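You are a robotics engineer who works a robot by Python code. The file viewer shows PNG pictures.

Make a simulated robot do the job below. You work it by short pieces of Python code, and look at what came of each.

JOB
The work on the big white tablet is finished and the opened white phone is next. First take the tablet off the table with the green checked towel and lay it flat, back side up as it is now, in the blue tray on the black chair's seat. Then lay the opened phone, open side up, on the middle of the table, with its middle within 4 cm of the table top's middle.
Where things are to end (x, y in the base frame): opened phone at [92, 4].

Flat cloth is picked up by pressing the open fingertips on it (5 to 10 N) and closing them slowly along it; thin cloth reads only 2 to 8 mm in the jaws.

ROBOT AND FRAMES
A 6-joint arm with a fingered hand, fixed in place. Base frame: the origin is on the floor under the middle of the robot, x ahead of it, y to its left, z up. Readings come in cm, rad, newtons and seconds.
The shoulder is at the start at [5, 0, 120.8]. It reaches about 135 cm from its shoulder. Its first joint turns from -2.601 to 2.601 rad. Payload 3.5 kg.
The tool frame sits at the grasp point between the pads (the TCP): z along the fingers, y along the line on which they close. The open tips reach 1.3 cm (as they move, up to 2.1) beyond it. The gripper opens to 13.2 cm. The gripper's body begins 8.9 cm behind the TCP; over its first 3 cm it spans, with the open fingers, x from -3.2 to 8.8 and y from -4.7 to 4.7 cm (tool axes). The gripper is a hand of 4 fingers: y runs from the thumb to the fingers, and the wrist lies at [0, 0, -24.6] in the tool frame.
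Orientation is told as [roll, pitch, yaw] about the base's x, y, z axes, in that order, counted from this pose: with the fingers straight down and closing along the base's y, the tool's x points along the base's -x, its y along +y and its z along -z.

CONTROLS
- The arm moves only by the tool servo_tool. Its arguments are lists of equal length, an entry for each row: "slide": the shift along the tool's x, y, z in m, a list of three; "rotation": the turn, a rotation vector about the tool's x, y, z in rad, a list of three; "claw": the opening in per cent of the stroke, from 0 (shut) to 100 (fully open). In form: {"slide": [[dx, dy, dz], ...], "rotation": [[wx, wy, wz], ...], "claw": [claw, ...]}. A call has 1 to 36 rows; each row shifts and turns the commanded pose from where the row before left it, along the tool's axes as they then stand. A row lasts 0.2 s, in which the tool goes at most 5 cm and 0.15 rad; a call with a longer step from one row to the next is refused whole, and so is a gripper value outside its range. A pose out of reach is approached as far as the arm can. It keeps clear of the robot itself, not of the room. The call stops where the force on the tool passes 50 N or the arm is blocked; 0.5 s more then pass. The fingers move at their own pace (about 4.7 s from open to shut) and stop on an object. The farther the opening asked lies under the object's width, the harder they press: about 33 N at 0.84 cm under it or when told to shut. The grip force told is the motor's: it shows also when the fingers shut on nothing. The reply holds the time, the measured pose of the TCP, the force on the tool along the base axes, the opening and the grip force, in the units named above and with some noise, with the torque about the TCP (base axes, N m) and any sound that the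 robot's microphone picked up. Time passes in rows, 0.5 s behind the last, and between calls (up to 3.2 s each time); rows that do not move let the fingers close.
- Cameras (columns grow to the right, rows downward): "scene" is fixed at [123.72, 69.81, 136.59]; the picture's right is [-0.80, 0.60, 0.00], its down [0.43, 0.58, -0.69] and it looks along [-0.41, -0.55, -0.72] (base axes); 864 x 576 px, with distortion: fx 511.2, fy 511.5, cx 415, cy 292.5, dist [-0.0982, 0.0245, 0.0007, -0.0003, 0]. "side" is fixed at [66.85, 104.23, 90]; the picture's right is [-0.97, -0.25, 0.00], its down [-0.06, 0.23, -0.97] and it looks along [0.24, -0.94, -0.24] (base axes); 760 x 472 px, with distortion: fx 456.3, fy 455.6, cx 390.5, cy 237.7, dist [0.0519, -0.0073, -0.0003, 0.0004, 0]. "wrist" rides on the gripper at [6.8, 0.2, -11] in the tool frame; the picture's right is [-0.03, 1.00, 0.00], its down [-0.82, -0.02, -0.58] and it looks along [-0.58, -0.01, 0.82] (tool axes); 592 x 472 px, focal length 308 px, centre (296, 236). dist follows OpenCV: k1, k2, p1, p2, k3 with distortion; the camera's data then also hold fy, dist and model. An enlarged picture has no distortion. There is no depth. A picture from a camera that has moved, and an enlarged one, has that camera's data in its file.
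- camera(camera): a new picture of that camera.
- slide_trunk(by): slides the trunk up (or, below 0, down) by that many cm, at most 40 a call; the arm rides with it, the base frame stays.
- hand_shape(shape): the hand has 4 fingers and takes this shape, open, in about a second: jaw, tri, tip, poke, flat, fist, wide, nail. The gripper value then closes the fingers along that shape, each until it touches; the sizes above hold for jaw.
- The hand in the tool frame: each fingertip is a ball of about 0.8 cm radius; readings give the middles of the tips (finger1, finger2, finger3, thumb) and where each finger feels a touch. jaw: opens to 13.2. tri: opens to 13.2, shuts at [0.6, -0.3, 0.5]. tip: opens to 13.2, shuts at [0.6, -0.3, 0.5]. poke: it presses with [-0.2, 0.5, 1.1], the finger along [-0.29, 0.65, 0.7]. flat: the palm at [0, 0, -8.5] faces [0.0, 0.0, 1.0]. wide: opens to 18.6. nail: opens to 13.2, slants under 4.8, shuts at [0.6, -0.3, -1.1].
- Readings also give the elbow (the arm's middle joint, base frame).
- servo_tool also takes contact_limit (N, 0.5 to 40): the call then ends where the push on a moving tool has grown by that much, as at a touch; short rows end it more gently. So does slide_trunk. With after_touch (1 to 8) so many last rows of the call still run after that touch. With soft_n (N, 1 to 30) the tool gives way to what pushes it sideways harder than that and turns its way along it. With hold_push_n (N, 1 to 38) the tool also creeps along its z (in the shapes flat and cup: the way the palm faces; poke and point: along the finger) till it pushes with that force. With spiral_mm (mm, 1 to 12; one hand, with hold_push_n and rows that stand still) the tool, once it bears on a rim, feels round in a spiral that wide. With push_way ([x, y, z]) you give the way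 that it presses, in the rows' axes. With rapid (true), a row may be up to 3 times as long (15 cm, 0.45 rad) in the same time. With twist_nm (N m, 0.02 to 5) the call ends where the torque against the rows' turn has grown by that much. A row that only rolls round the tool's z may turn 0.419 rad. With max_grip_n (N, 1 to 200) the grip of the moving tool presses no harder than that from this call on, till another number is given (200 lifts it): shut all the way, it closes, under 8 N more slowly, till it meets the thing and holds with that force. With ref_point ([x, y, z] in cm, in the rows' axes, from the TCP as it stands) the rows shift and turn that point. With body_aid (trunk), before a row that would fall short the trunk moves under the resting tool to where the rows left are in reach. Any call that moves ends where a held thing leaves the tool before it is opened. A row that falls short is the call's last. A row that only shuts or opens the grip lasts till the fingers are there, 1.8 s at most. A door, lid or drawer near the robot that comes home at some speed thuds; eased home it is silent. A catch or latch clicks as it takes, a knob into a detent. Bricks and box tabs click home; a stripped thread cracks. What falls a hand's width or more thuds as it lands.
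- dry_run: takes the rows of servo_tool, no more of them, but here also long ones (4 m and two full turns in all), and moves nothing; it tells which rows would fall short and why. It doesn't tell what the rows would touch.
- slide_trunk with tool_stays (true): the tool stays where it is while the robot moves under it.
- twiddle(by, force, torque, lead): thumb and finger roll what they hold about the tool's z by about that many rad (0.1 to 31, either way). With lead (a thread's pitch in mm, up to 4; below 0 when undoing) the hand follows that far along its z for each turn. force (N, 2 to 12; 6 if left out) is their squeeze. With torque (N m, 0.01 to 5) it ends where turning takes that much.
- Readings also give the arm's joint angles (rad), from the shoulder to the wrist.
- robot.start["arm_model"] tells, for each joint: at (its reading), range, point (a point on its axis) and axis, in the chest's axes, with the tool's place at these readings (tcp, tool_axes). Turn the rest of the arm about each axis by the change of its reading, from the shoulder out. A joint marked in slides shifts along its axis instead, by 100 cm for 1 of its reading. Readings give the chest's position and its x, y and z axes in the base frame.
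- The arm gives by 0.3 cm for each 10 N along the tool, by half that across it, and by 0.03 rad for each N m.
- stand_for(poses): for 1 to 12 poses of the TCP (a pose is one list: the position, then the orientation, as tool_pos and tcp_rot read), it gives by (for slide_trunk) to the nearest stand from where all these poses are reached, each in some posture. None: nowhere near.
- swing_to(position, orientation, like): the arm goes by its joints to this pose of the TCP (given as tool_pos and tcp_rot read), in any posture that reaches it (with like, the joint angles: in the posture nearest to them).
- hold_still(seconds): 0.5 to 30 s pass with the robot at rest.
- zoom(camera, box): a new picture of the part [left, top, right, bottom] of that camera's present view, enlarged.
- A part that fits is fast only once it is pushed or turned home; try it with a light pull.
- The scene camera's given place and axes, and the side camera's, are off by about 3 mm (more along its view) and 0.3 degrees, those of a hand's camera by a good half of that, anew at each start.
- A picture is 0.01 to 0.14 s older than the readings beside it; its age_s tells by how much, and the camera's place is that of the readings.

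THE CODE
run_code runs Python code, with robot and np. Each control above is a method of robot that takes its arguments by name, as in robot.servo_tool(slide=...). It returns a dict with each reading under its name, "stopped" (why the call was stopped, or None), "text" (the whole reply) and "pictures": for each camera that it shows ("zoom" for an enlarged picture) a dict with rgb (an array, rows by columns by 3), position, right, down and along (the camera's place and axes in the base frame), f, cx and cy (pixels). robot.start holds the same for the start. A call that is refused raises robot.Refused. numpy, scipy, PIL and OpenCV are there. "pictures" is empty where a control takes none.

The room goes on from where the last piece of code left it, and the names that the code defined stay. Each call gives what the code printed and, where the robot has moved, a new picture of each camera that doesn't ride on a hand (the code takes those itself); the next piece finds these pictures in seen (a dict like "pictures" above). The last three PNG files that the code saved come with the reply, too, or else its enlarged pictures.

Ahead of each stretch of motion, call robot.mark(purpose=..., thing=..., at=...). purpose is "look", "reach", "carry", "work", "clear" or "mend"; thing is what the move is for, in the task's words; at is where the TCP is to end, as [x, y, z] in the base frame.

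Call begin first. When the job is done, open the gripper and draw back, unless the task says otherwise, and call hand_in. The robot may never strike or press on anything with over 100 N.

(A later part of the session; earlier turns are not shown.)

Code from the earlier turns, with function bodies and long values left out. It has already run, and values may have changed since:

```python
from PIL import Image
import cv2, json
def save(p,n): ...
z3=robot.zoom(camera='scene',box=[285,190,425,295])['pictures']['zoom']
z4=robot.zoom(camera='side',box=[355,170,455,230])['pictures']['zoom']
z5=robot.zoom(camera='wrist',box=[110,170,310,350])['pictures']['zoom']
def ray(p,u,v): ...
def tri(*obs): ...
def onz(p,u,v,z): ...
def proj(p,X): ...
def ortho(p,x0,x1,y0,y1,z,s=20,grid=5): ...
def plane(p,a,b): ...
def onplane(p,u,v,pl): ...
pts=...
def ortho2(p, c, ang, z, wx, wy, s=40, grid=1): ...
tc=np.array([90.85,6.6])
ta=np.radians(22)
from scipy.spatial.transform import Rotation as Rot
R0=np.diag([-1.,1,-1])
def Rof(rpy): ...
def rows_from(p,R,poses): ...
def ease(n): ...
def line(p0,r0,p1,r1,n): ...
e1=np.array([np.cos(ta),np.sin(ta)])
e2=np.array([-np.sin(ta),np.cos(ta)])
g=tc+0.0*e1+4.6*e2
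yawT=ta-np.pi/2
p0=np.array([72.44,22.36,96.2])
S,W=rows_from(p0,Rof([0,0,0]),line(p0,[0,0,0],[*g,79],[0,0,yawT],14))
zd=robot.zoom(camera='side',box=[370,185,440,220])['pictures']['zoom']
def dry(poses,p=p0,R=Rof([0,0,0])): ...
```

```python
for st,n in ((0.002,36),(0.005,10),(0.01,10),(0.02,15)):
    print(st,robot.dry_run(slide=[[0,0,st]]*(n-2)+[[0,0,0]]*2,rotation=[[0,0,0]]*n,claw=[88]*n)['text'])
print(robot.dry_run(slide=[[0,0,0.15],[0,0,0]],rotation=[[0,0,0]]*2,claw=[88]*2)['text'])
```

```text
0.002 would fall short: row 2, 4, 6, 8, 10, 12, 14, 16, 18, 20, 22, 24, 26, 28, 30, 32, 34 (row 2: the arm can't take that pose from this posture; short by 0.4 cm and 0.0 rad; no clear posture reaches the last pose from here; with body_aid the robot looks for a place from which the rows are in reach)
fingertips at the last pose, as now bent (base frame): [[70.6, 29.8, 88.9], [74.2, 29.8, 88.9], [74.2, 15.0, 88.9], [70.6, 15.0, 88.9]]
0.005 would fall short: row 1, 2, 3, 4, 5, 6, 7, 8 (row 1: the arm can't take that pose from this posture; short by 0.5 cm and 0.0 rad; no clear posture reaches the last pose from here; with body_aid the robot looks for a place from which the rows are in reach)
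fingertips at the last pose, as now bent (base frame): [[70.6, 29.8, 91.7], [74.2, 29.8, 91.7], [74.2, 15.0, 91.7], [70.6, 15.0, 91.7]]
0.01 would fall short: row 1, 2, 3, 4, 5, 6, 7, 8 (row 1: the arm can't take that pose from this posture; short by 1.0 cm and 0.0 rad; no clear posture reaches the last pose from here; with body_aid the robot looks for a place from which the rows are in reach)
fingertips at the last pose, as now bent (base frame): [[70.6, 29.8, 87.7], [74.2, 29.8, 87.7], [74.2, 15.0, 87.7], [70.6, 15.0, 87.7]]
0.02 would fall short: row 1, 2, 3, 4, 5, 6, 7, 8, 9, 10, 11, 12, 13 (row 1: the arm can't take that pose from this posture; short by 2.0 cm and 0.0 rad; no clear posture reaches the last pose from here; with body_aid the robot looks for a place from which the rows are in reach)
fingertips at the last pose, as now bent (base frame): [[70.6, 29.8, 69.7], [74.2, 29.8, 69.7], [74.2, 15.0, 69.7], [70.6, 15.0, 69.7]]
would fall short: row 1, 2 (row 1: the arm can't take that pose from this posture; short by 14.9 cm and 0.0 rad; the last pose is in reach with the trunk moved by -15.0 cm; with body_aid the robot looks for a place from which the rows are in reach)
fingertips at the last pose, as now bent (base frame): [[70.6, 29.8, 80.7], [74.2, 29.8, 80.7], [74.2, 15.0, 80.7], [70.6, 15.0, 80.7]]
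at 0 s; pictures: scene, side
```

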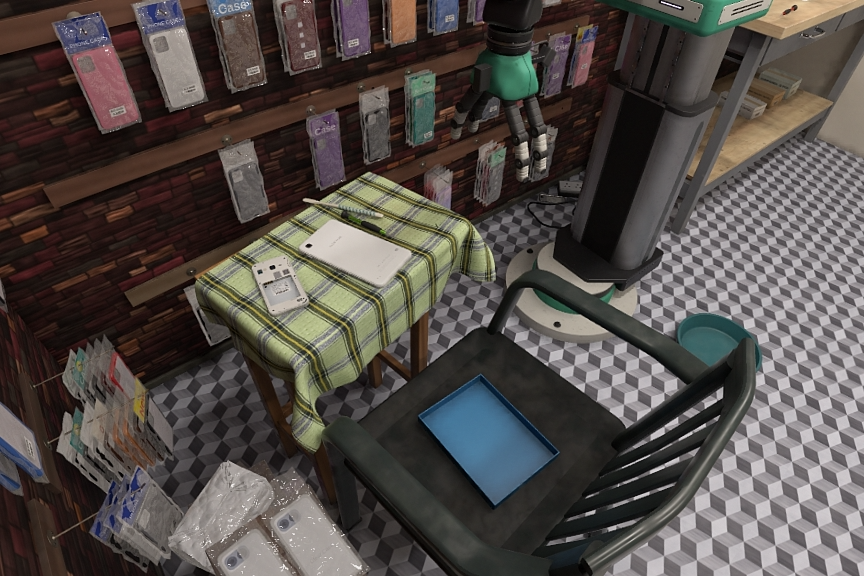

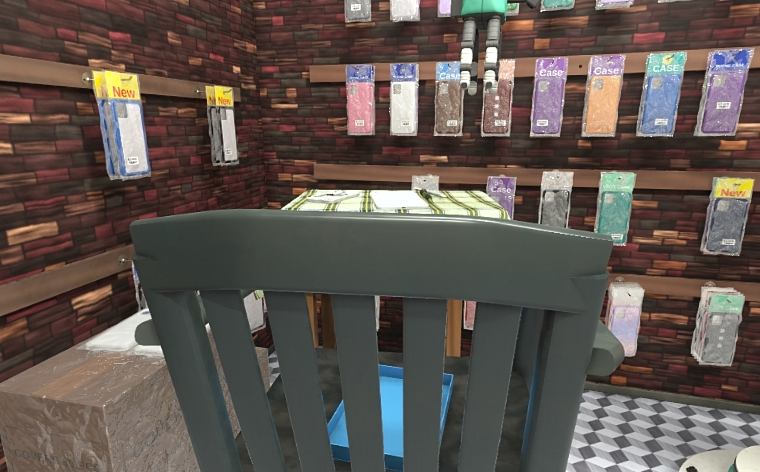

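```python
cmd={'p':p0.copy(),'r':np.zeros(3)}
def show(r):
    print({k:r[k] for k in r if k in('stopped','t','tool_pos','tcp_rot','ft_force','wrist_torque','opening','gripper_force','fingertips','joint angles','chest position') or 'touch' in k or 'sound' in k})
robot.mark(purpose='reach',thing='big white tablet',at=[float(g[0]),float(g[1]),75.0])
n=14
S,W=rows_from(p0,Rof([0,0,0]),line(p0,[0,0,0],[*g,79.5],[0,0,yawT],n))
r=robot.servo_tool(slide=S,rotation=W,claw=np.linspace(99,87,n).tolist())
print(r['text'])
w1=robot.camera(camera='wrist')['pictures']['wrist'];save(w1,'w1.png')
```

```text
t: 0.8
tool_pos: [72.6, 22.26, 96.27]
tcp_rot: [-0.001, 0.0, -0.017]
ft_force: [-0.1, -0.4, -0.5]
wrist_torque: [0.0, 0.0, 0.0]
opening: 12.73
gripper_force: 0.2
shape: jaw
fingertips: [[1.8, 7.07, 0.55], [-1.74, 7.11, 0.63], [-1.78, -7.16, 0.56], [1.8, -7.2, 0.51]]
joint angles: [-0.318, 0.0, 0.115, 0.115, 0.0, -1.571, -1.237]
elbow: [63.06, 19.48, 121.13]
out of reach, approached as far as the arm can: row 2 (row 2: the arm can't take that pose from this posture; short by 1.1 cm and 0.052 rad)
joints allow a turn about the tool's z of: [4.189, -1.745]
trunk travel left (down, up): [-87.3, 9.7]
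chest position: [-0.06, 0.02, 120.86]
chest axes: [[1.0, 0.0, 0.0], [0.0, 1.0, 0.0], [0.0, 0.0, 1.0]]
at 1 s; pictures: scene, side, w1.png
```

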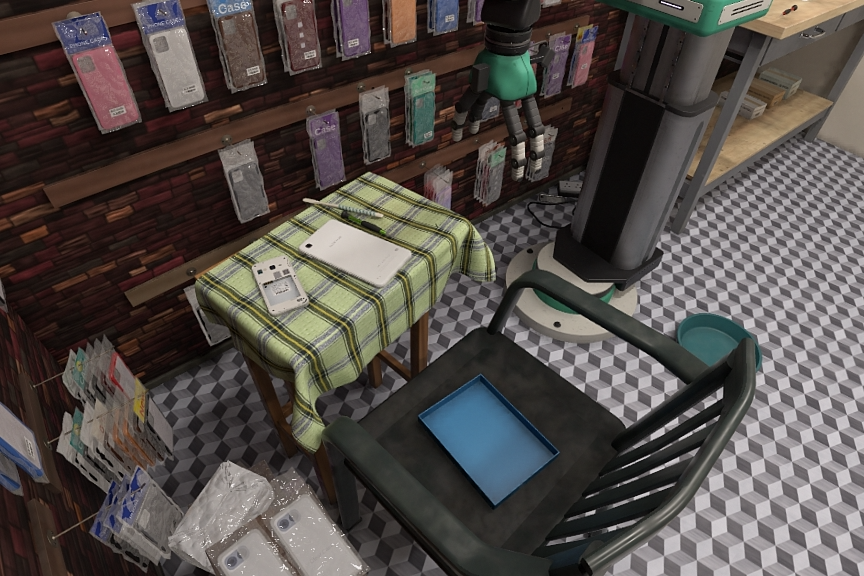

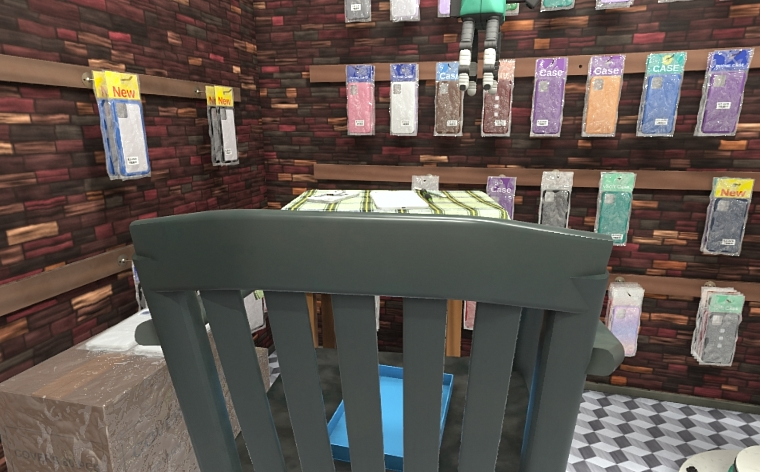

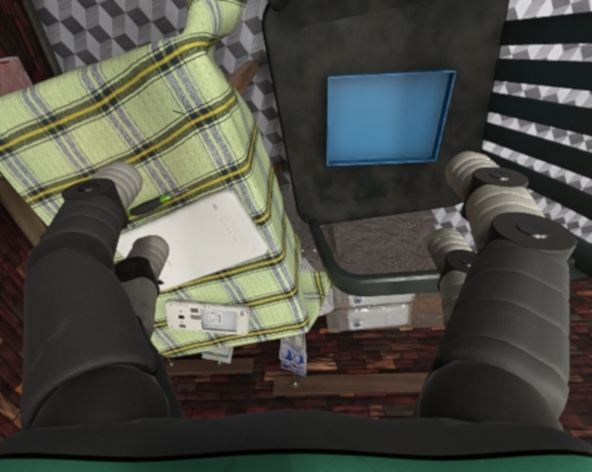

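```python
def level(r,xy,yaw,n,claw0,claw1,dry_only=False,**kw):
    # level move from the pose read in r (roll and pitch taken as zero)
    p=np.array(r['tool_pos'],float);y0=r['tcp_rot'][2]
    S,W=rows_from(p,Rof([0,0,y0]),line(p,[0,0,y0],[*xy,p[2]],[0,0,yaw],n))
    c=np.linspace(claw0,claw1,n+1)[1:].tolist()
    t=robot.dry_run(slide=S,rotation=W,claw=c)['text']
    if dry_only or not t.startswith('every row'):
        print(t);assert dry_only;return
    return robot.servo_tool(slide=S,rotation=W,claw=c,**kw)
r=level(r,g,yawT,13,96,87);show(r)
w1=robot.camera(camera='wrist')['pictures']['wrist'];save(w1,'w1.png')
w1z=robot.zoom(camera='wrist',box=[130,60,460,323])['pictures']['zoom']
r=robot.slide_trunk(by=-17.5);print(r['text'])
w2=robot.camera(camera='wrist')['pictures']['wrist'];save(w2,'w2.png')
```

```text
{'stopped': None, 't': 3.8, 'tool_pos': [89.27, 10.83, 96.29], 'tcp_rot': [0.0, 0.0, -1.185], 'ft_force': [-0.6, 0.7, 0.1], 'wrist_torque': [-0.01, -0.02, -0.02], 'opening': 11.51, 'gripper_force': 0.0, 'fingertips': [[1.84, 6.53, 0.51], [-1.82, 6.49, 0.45], [-1.77, -6.54, 0.55], [1.79, -6.54, 0.55]], 'joint angles': [-0.127, 0.0, 0.185, 0.185, 0.0, -1.573, -0.257], 'chest position': [-0.06, 0.02, 120.86]}
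t: 6.3
tool_pos: [89.24, 10.72, 78.73]
tcp_rot: [0.002, 0.0, -1.183]
ft_force: [0.3, 0.0, 0.0]
wrist_torque: [0.03, 0.0, 0.0]
opening: 11.54
gripper_force: 0.0
shape: jaw
fingertips: [[1.8, 6.65, 0.5], [-1.76, 6.57, 0.5], [-1.82, -6.59, 0.49], [1.79, -6.54, 0.55]]
joint angles: [-0.127, 0.0, 0.185, 0.185, 0.0, -1.571, -0.258]
elbow: [79.28, 9.66, 103.45]
trunk travel left (down, up): [-69.8, 27.2]
chest position: [-0.04, -0.01, 103.21]
chest axes: [[1.0, 0.0, 0.0], [0.0, 1.0, 0.0], [0.0, 0.0, 1.0]]
at 6 s; pictures: scene, side, w1.png, w2.png
```

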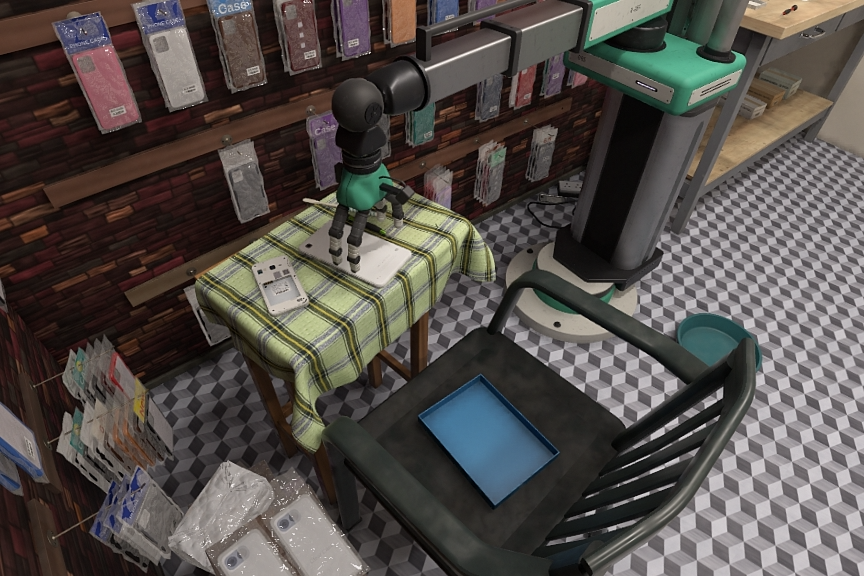

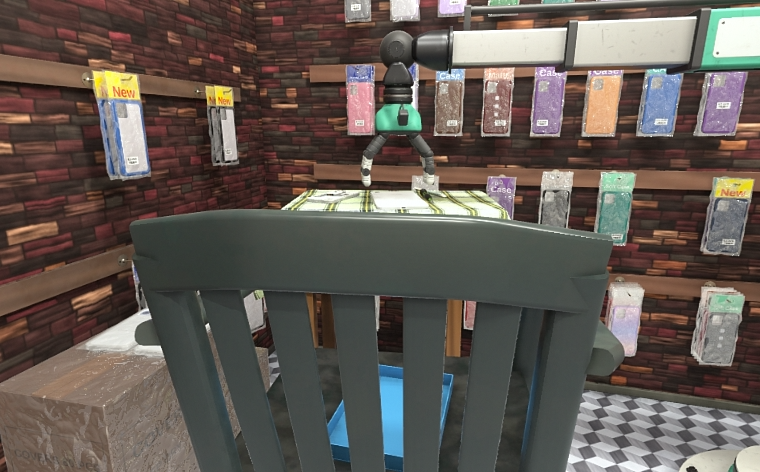

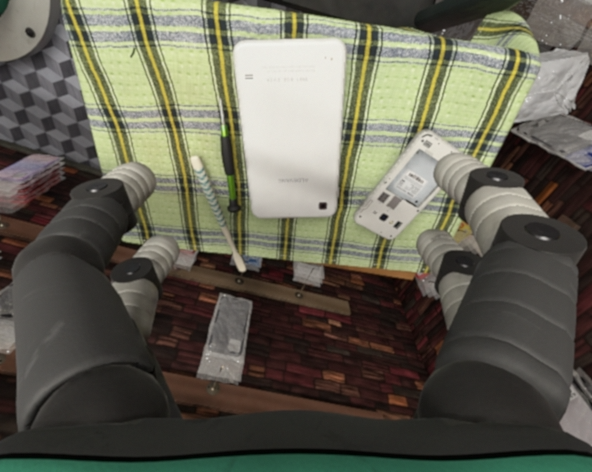

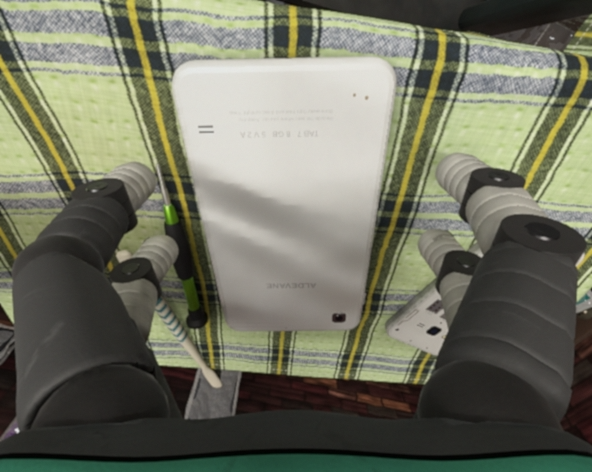

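```python
w2z=robot.zoom(camera='wrist',box=[110,40,490,343])['pictures']['zoom']
Image.fromarray(ortho2(w2z,tc,ta,73.75,10,11)).save('o1.png')
ze=robot.zoom(camera='side',box=[340,120,460,215])['pictures']['zoom'];save(ze,'ze.png')
zf=robot.zoom(camera='side',box=[370,0,760,140])['pictures']['zoom'];save(zf,'zf.png')
print(tri((w1,249,77),(w2,206,129.5),(z5,303,96)),tri((w1,323,205.5),(w2,339,317.5)))
tp=np.array(r['tool_pos']);print((tp[:2]-tc)@e1,(tp[:2]-tc)@e2)
print({a:b for a,b in w2z.items() if a!='rgb'},{a:b for a,b in w2.items() if a!='rgb'})
R=Rof(r['tcp_rot']);tips=tp+np.array(r['fingertips'])@R.T
print(proj(w2,tips),proj(ze,tips))
```

```text
(array([84.3 , 11.46, 74.25]), array([0.21, 0.03, 0.18])) (array([96.7 ,  0.57, 73.77]), array([0.05, 0.05]))
0.05061315902103071 4.423114096214784
{'position': array([86.9 , 17.24, 89.71]), 'right': array([0.94, 0.35, 0.  ]), 'down': array([ 0.29, -0.76,  0.58]), 'along': array([ 0.2 , -0.54, -0.82]), 'f': 479.1, 'cx': 289.8, 'cy': 305.3, 'age_s': 0.043} {'position': array([86.9 , 17.24, 89.71]), 'right': array([0.94, 0.35, 0.  ]), 'down': array([ 0.29, -0.76,  0.58]), 'along': array([ 0.2 , -0.54, -0.82]), 'f': 307.5, 'cx': 296.0, 'cy': 236.0, 'age_s': 0.043}
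[[459.38 171.05]
 [436.34 243.07]
 [155.5  250.34]
 [131.34 179.27]] [[218.25 312.11]
 [212.85 301.67]
 [515.42 296.91]
 [532.54 308.55]]
at 6 s; pictures: o1.png, ze.png, zf.png
```

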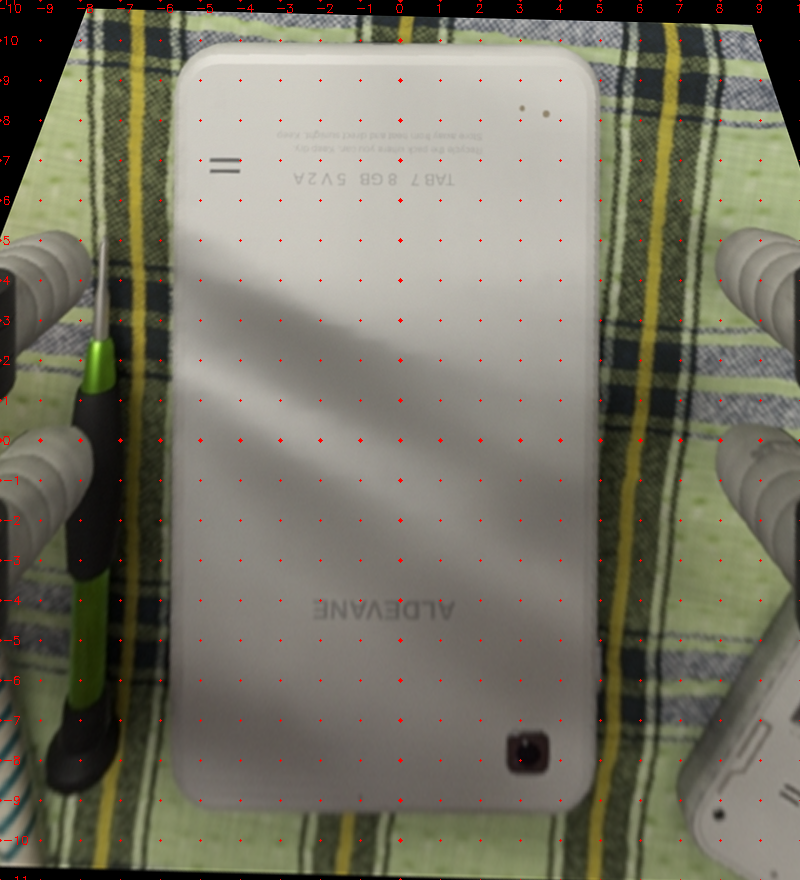

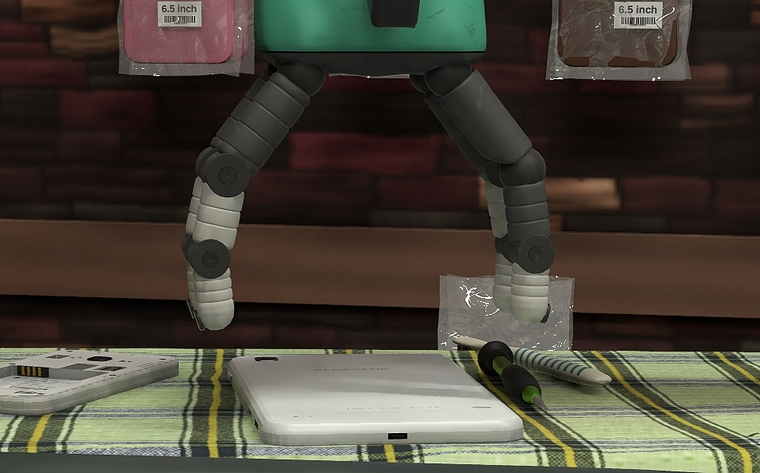

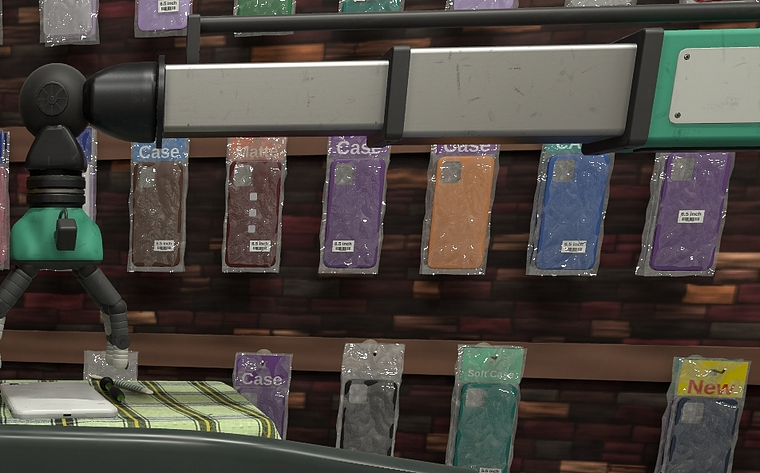

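```python
r=robot.servo_tool(slide=[[0.0017,-0.0014,0]]*2,rotation=[[0,0,0]]*2,claw=[87,87]);show(r)
r=robot.slide_trunk(by=-4.2,contact_limit=3);print(r['text'])
w3=robot.zoom(camera='wrist',box=[60,0,530,375])['pictures']['zoom'];save(w3,'w3.png')
ze=robot.zoom(camera='side',box=[350,150,455,215])['pictures']['zoom'];save(ze,'ze.png')
zg=robot.zoom(camera='scene',box=[285,190,425,295])['pictures']['zoom'];save(zg,'zg.png')
```

```text
{'stopped': None, 't': 7.0, 'tool_pos': [88.88, 11.23, 78.75], 'tcp_rot': [0.002, 0.0, -1.183], 'ft_force': [-0.8, 0.1, 0.4], 'wrist_torque': [0.0, 0.01, -0.04], 'opening': 11.54, 'gripper_force': 0.0, 'fingertips': [[1.8, 6.65, 0.5], [-1.76, 6.57, 0.5], [-1.82, -6.59, 0.49], [1.79, -6.54, 0.55]], 'joint angles': [-0.131, 0.0, 0.183, 0.183, 0.0, -1.571, -0.255], 'chest position': [-0.04, -0.01, 103.21]}
t: 10.1
tool_pos: [88.83, 11.05, 74.53]
tcp_rot: [0.002, 0.0, -1.183]
ft_force: [-0.2, 0.5, 0.7]
wrist_torque: [0.01, 0.03, 0.0]
opening: 11.54
gripper_force: 0.0
shape: jaw
fingertips: [[1.8, 6.65, 0.5], [-1.76, 6.57, 0.5], [-1.82, -6.59, 0.49], [1.79, -6.54, 0.55]]
joint angles: [-0.131, 0.0, 0.183, 0.183, 0.0, -1.571, -0.255]
elbow: [79.14, 9.71, 99.27]
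trunk travel left (down, up): [-65.6, 31.4]
chest position: [0.07, -0.1, 99.22]
chest axes: [[1.0, 0.0, 0.0], [0.0, 1.0, 0.0], [0.0, 0.0, 1.0]]
at 10 s; pictures: scene, side, w3.png, ze.png, zg.png
```

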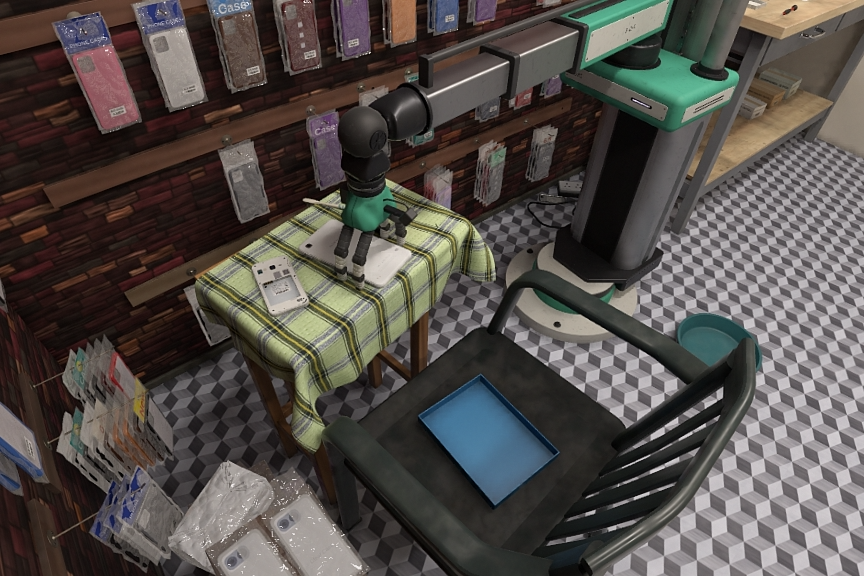

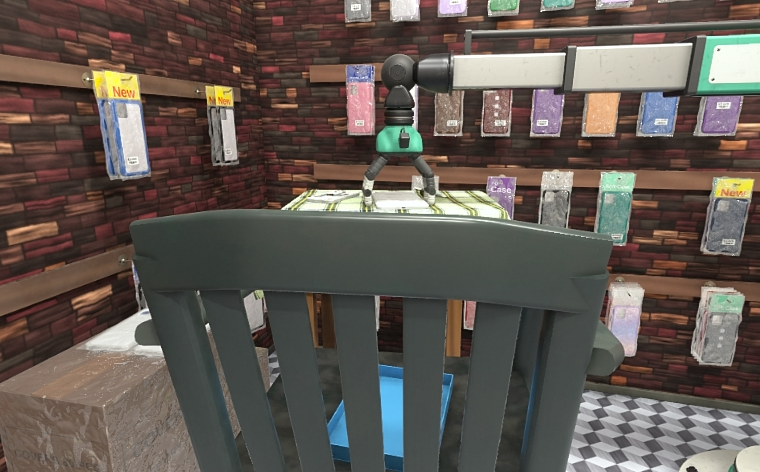

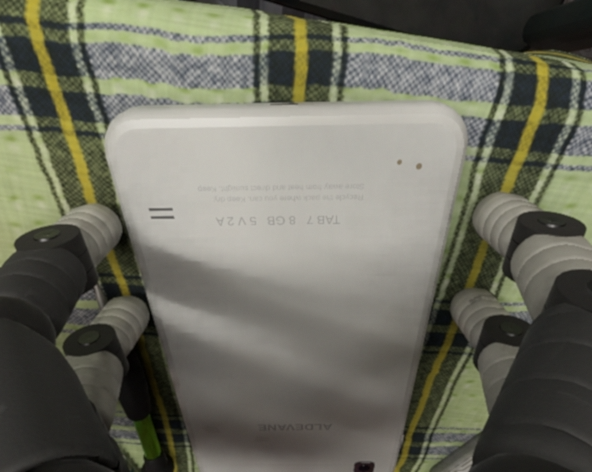

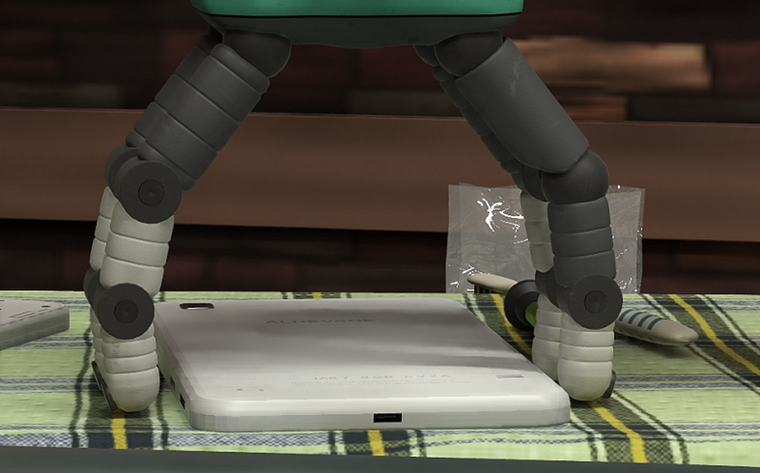

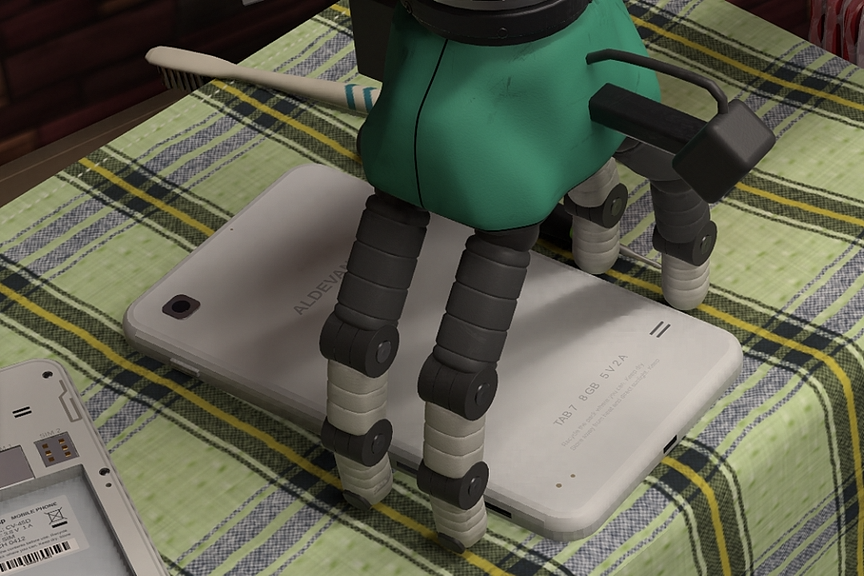

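```python
r=robot.slide_trunk(by=-0.2,contact_limit=3);print(r['text'])
```

```text
t: 11.1
tool_pos: [88.85, 10.99, 74.42]
tcp_rot: [0.002, 0.0, -1.183]
ft_force: [0.3, 0.7, 4.6]
wrist_torque: [0.01, -0.06, 0.02]
opening: 11.45
gripper_force: 0.0
shape: jaw
fingertips: [[1.8, 6.65, 0.5], [-1.76, 6.57, 0.5], [-1.82, -6.59, 0.49], [1.79, -6.54, 0.55]]
joint angles: [-0.131, 0.0, 0.183, 0.183, 0.0, -1.571, -0.255]
elbow: [79.11, 10.05, 98.7]
trunk travel left (down, up): [-65.5, 31.5]
chest position: [0.02, 0.07, 99.01]
chest axes: [[1.0, 0.0, 0.0004], [0.0, 1.0, 0.0], [-0.0004, 0.0, 1.0]]
stopped: the force on the tool changed by as much as was asked; the commanded pose is now the measured one
at 11 s; pictures: scene, side
```

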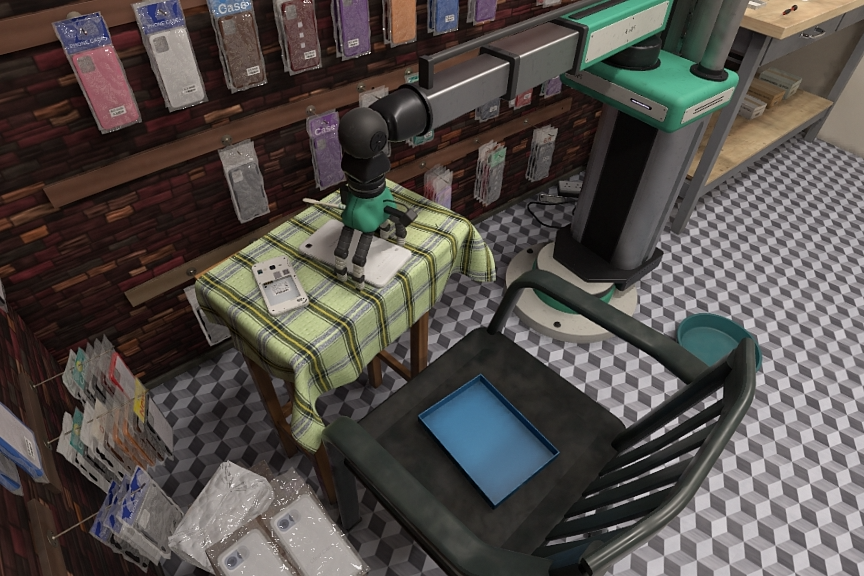

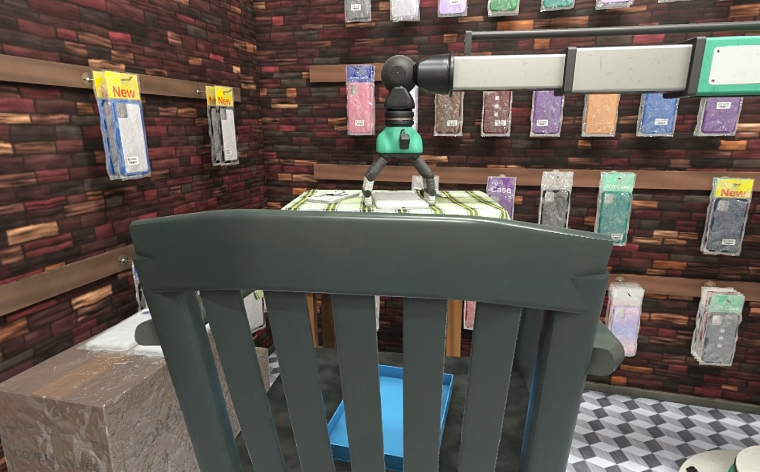

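```python
Z=[0,0,0]
r=robot.servo_tool(slide=[Z]*5,rotation=[Z]*5,claw=[82,77,70,70,70]);print(r['text'])
w3=robot.zoom(camera='wrist',box=[60,0,530,375])['pictures']['zoom'];save(w3,'w3.png')
ze=robot.zoom(camera='side',box=[350,150,455,215])['pictures']['zoom'];save(ze,'ze.png')
zg=robot.zoom(camera='scene',box=[285,190,425,295])['pictures']['zoom'];save(zg,'zg.png')
```

```text
t: 12.8
tool_pos: [88.92, 11.13, 74.48]
tcp_rot: [0.005, -0.003, -1.185]
ft_force: [0.3, -0.7, 17.7]
mean force: [0.14, -0.09, 16.97]
wrist_torque: [-0.13, -0.01, -0.04]
opening: 9.87
gripper_force: 28.5
shape: jaw
fingertips: [[1.82, 5.93, 0.61], [-1.79, 5.81, 0.54], [-1.82, -5.89, 0.68], [1.94, -5.74, 0.52]]
touch: [[1.91, 5.51, 0.65], [-1.79, 5.38, 0.61], [-2.0, -5.44, 0.64], [1.74, -5.33, 0.35]]
joint angles: [-0.133, 0.0, 0.183, 0.183, -0.003, -1.569, -0.253]
elbow: [78.62, 9.3, 98.78]
joints allow a turn about the tool's z of: [3.142, -2.618]
trunk travel left (down, up): [-65.5, 31.5]
chest position: [-0.04, -0.03, 98.94]
chest axes: [[1.0, 0.0, 0.0014], [0.0, 1.0, 0.0002], [-0.0014, -0.0002, 1.0]]
at 13 s; pictures: scene, side, w3.png, ze.png, zg.png
```

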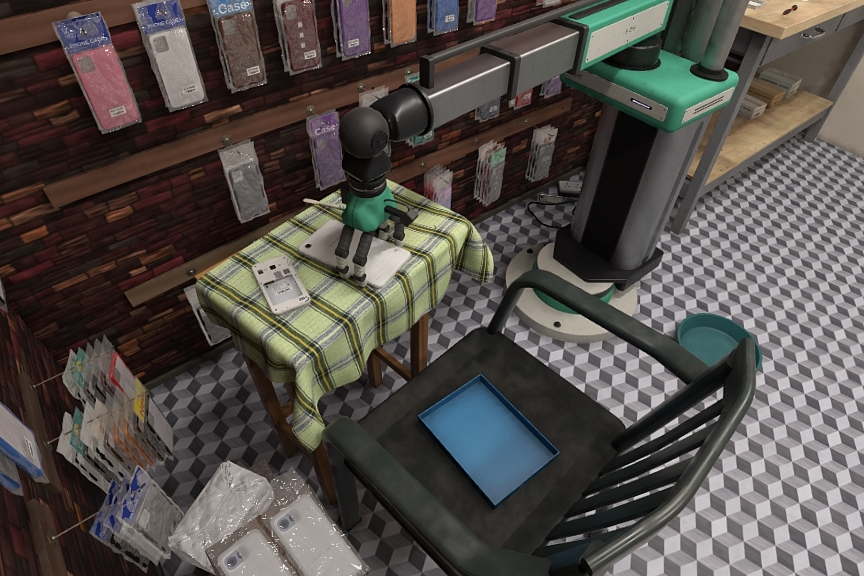

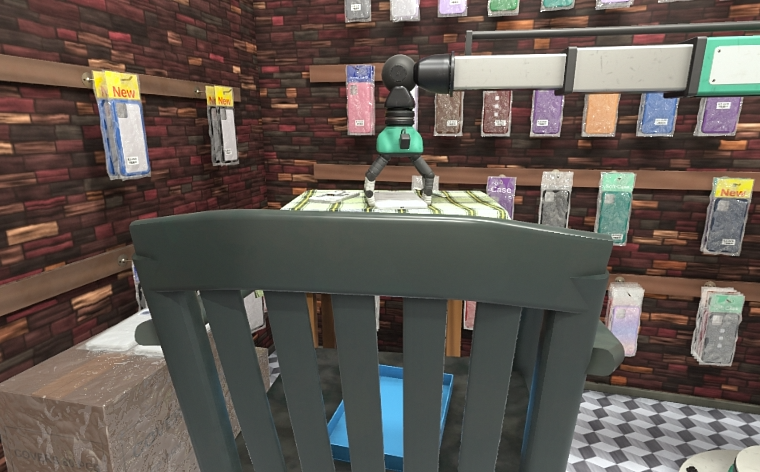

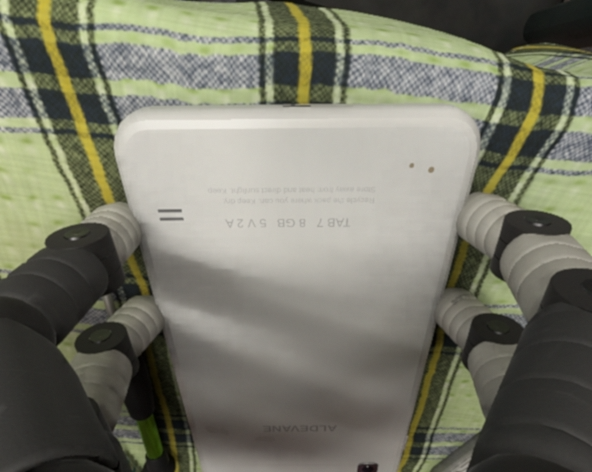

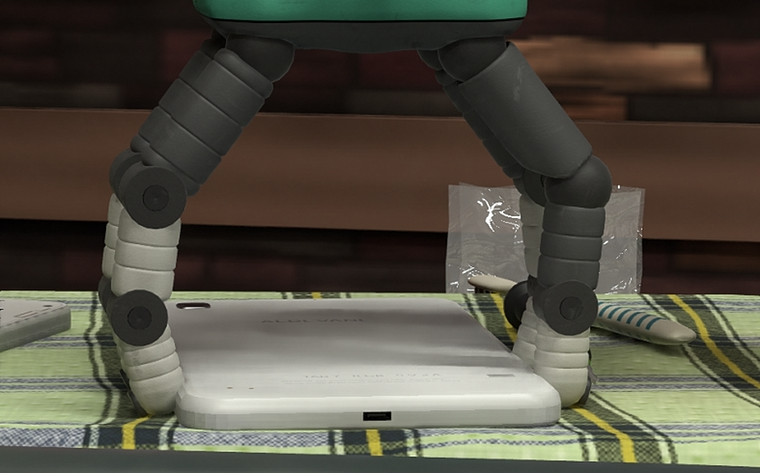

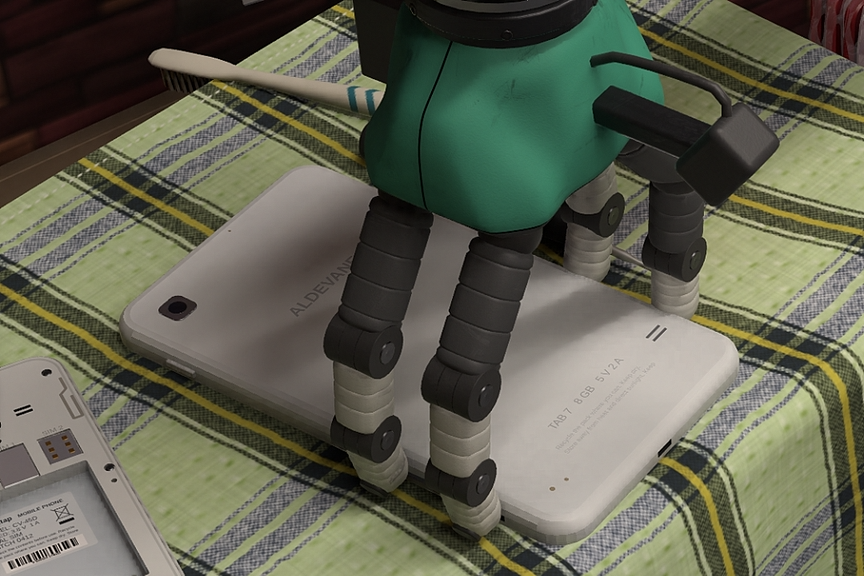

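```python
robot.mark(purpose='carry',thing='big white tablet',at=[83.2,43.6,44.5])
r=robot.slide_trunk(by=2.5);print(r['text'])
w3=robot.zoom(camera='wrist',box=[60,0,530,375])['pictures']['zoom'];save(w3,'w3.png')
ze=robot.zoom(camera='side',box=[350,150,455,215])['pictures']['zoom'];save(ze,'ze.png')
zg=robot.zoom(camera='scene',box=[285,190,425,295])['pictures']['zoom'];save(zg,'zg.png')
```

```text
t: 14.4
tool_pos: [89.01, 11.11, 76.96]
tcp_rot: [0.0, 0.002, -1.185]
ft_force: [-0.7, -0.1, -0.2]
wrist_torque: [0.01, -0.01, 0.0]
opening: 8.92
gripper_force: 0.1
shape: jaw
fingertips: [[1.87, 5.42, 0.57], [-1.82, 5.38, 0.65], [-1.8, -5.28, 0.57], [1.88, -5.39, 0.58]]
joint angles: [-0.131, 0.0, 0.183, 0.183, 0.0, -1.571, -0.255]
elbow: [79.17, 9.8, 101.63]
trunk travel left (down, up): [-68.1, 28.9]
chest position: [-0.08, 0.02, 101.61]
chest axes: [[1.0, 0.0, 0.0], [0.0, 1.0, 0.0], [0.0, 0.0, 1.0]]
stopped: the held thing left the tool; the commanded pose is now the measured one
at 15 s; pictures: scene, side, w3.png, ze.png, zg.png
```

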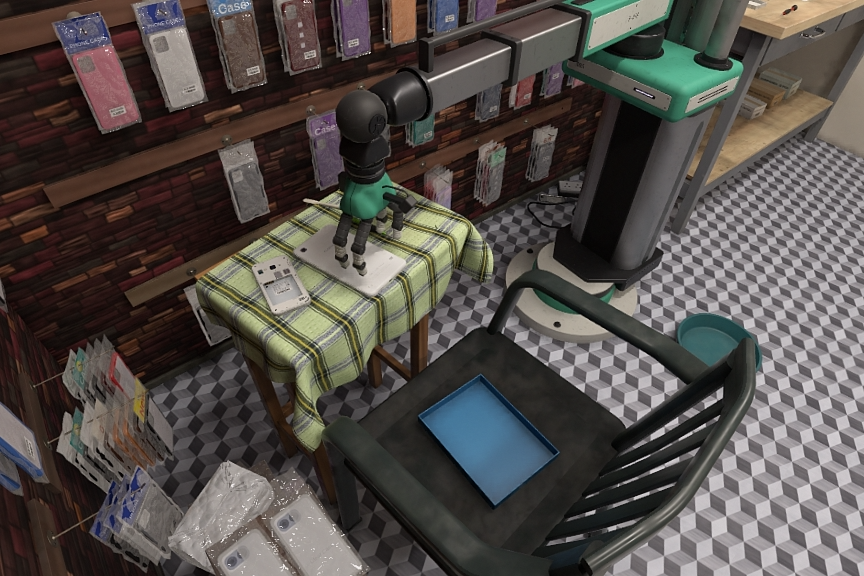

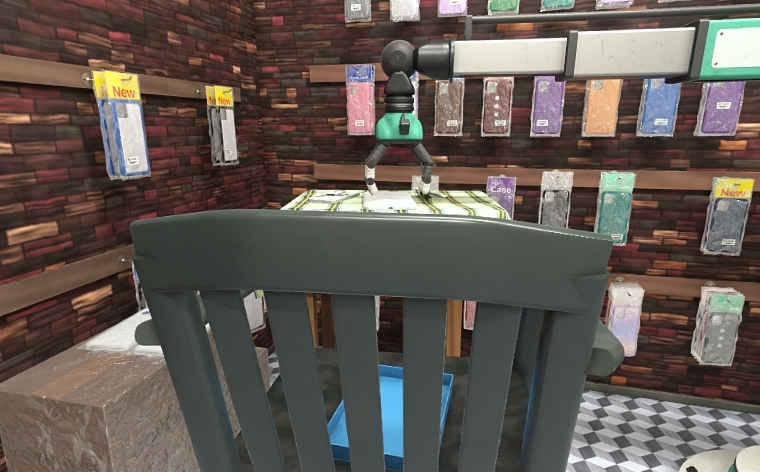

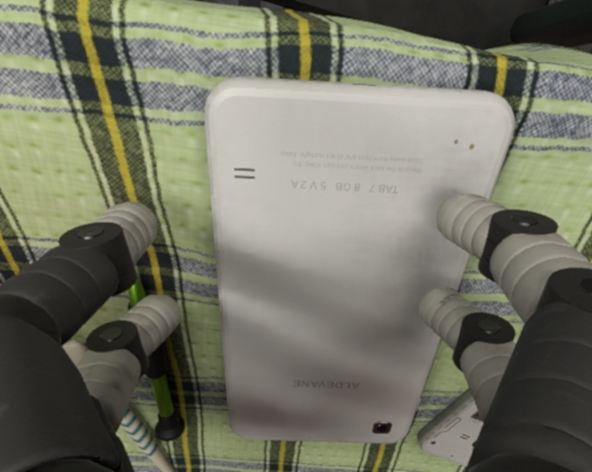

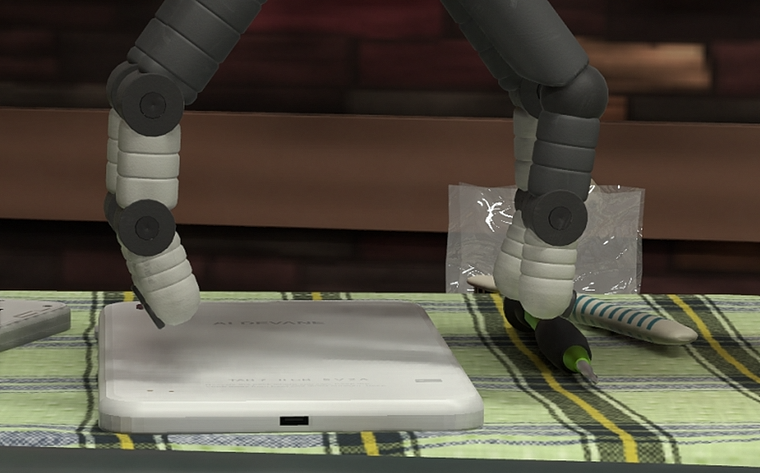

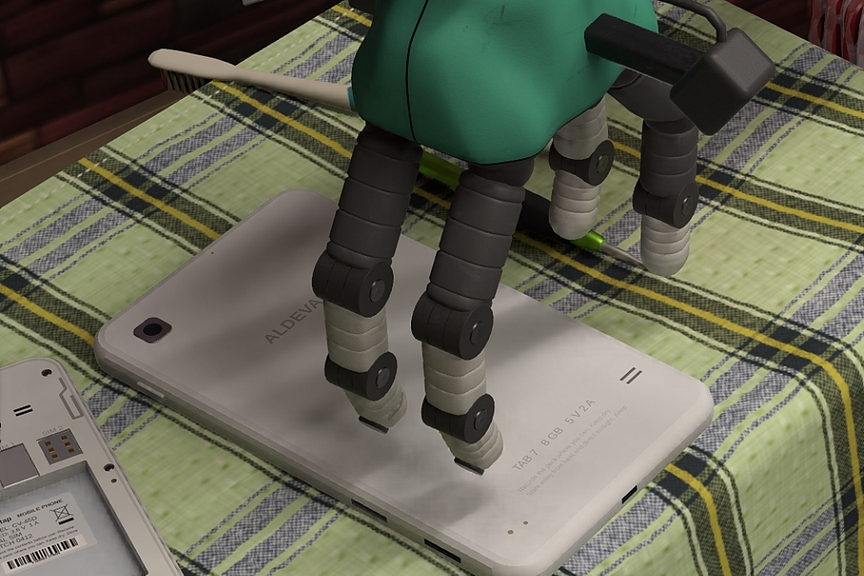

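```python
w4=robot.zoom(camera='wrist',box=[140,30,560,365])['pictures']['zoom']
tc2=tc+1.7*e1+0.3*e2;ta2=np.radians(20.5)
Image.fromarray(ortho2(w4,tc2,ta2,73.75,10,11)).save('o1.png')
Image.fromarray(ortho2(zg,tc2,ta2,74.05,10,11)).save('o2.png')
tp=np.array(r['tool_pos']);print(tc2,tp,w4['position'])
zh=robot.zoom(camera='side',box=[355,170,435,215])['pictures']['zoom'];save(zh,'zh.png')
```

```text
[92.31  7.51] [89.01 11.11 76.96] [86.64 17.44 88.03]
at 15 s; pictures: o1.png, o2.png, zh.png
```

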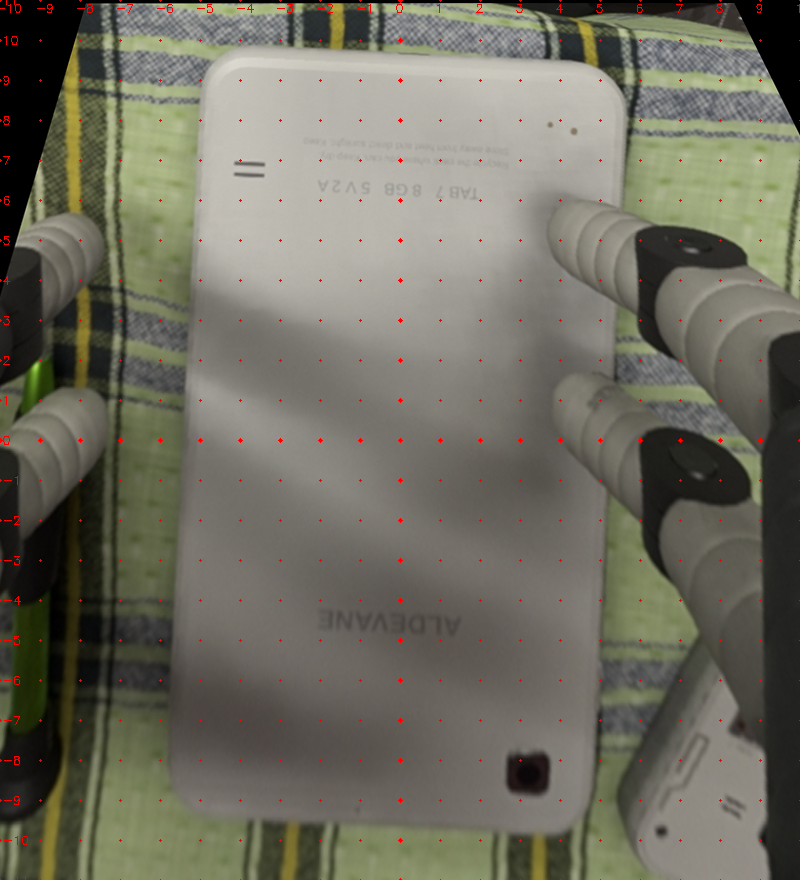

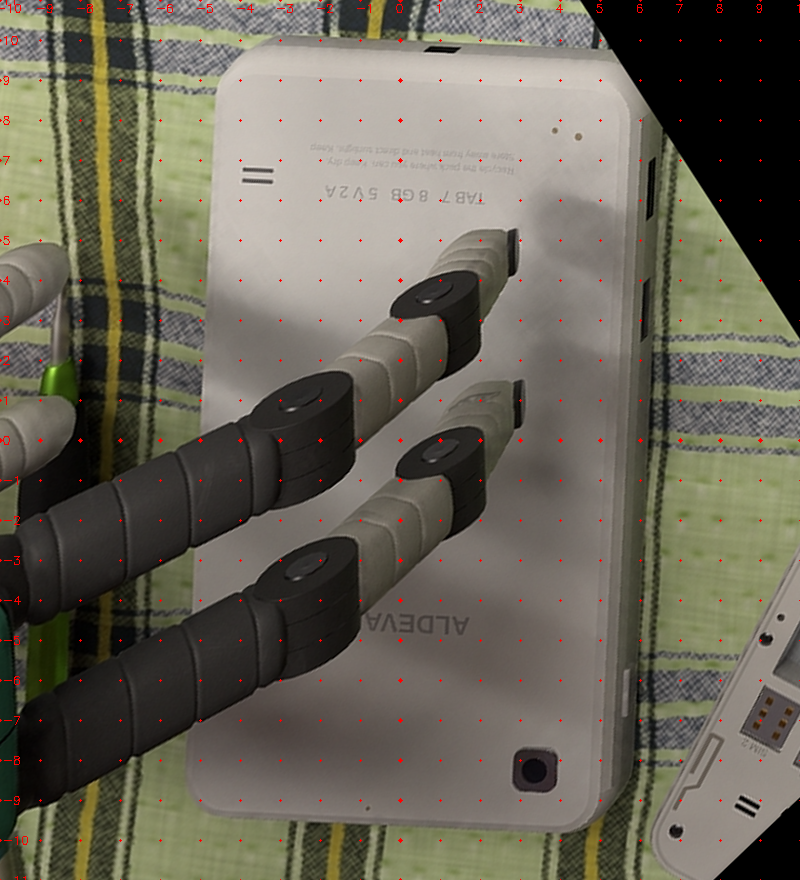

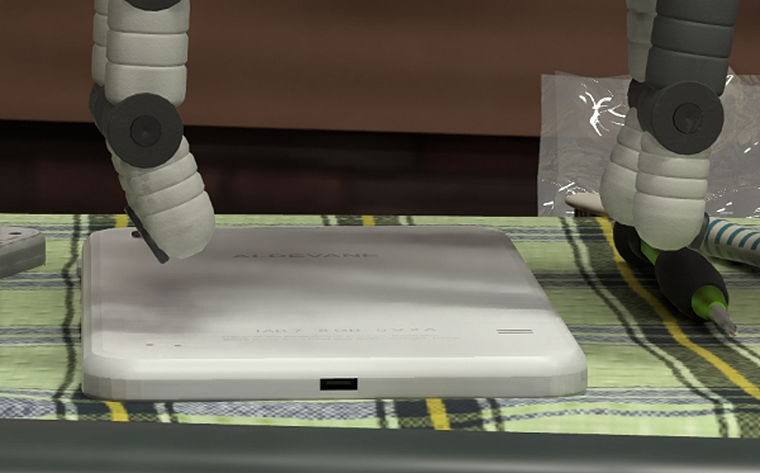

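```python
tc2=np.array([92.24,7.5]);ta2=np.radians(17.7);yawT=ta2-np.pi/2
robot.mark(purpose='mend',thing='big white tablet',at=[92.24,7.5,74.5])
r=level(r,tc2,yawT,6,80,86);show(r)
r=robot.slide_trunk(by=-2.4,contact_limit=3);print(r['text'])
w3=robot.zoom(camera='wrist',box=[60,0,530,375])['pictures']['zoom'];save(w3,'w3.png')
zh=robot.zoom(camera='side',box=[355,170,435,215])['pictures']['zoom'];save(zh,'zh.png')
```

```text
{'stopped': None, 't': 16.4, 'tool_pos': [92.11, 7.46, 77.05], 'tcp_rot': [-0.004, 0.002, -1.258], 'ft_force': [0.8, 0.2, 0.6], 'wrist_torque': [0.0, -0.04, -0.01], 'opening': 11.38, 'gripper_force': 0.0, 'fingertips': [[1.86, 6.49, 0.48], [-1.85, 6.37, 0.56], [-1.8, -6.42, 0.59], [1.9, -6.51, 0.5]], 'joint angles': [-0.086, 0.0, 0.197, 0.197, 0.002, -1.573, -0.227], 'chest position': [-0.08, 0.01, 101.6]}
t: 18.4
tool_pos: [92.06, 7.6, 74.48]
tcp_rot: [-0.004, 0.002, -1.258]
ft_force: [-0.9, -0.8, 0.6]
wrist_torque: [0.03, -0.01, 0.0]
opening: 11.38
gripper_force: 0.2
shape: jaw
fingertips: [[1.86, 6.49, 0.48], [-1.85, 6.37, 0.56], [-1.8, -6.42, 0.59], [1.9, -6.51, 0.5]]
joint angles: [-0.086, 0.0, 0.197, 0.197, 0.002, -1.573, -0.227]
elbow: [82.45, 6.76, 99.2]
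trunk travel left (down, up): [-65.7, 31.3]
chest position: [0.09, -0.11, 99.25]
chest axes: [[1.0, 0.0, -0.0001], [0.0, 1.0, 0.0], [0.0001, 0.0, 1.0]]
at 18 s; pictures: scene, side, w3.png, zh.png
```

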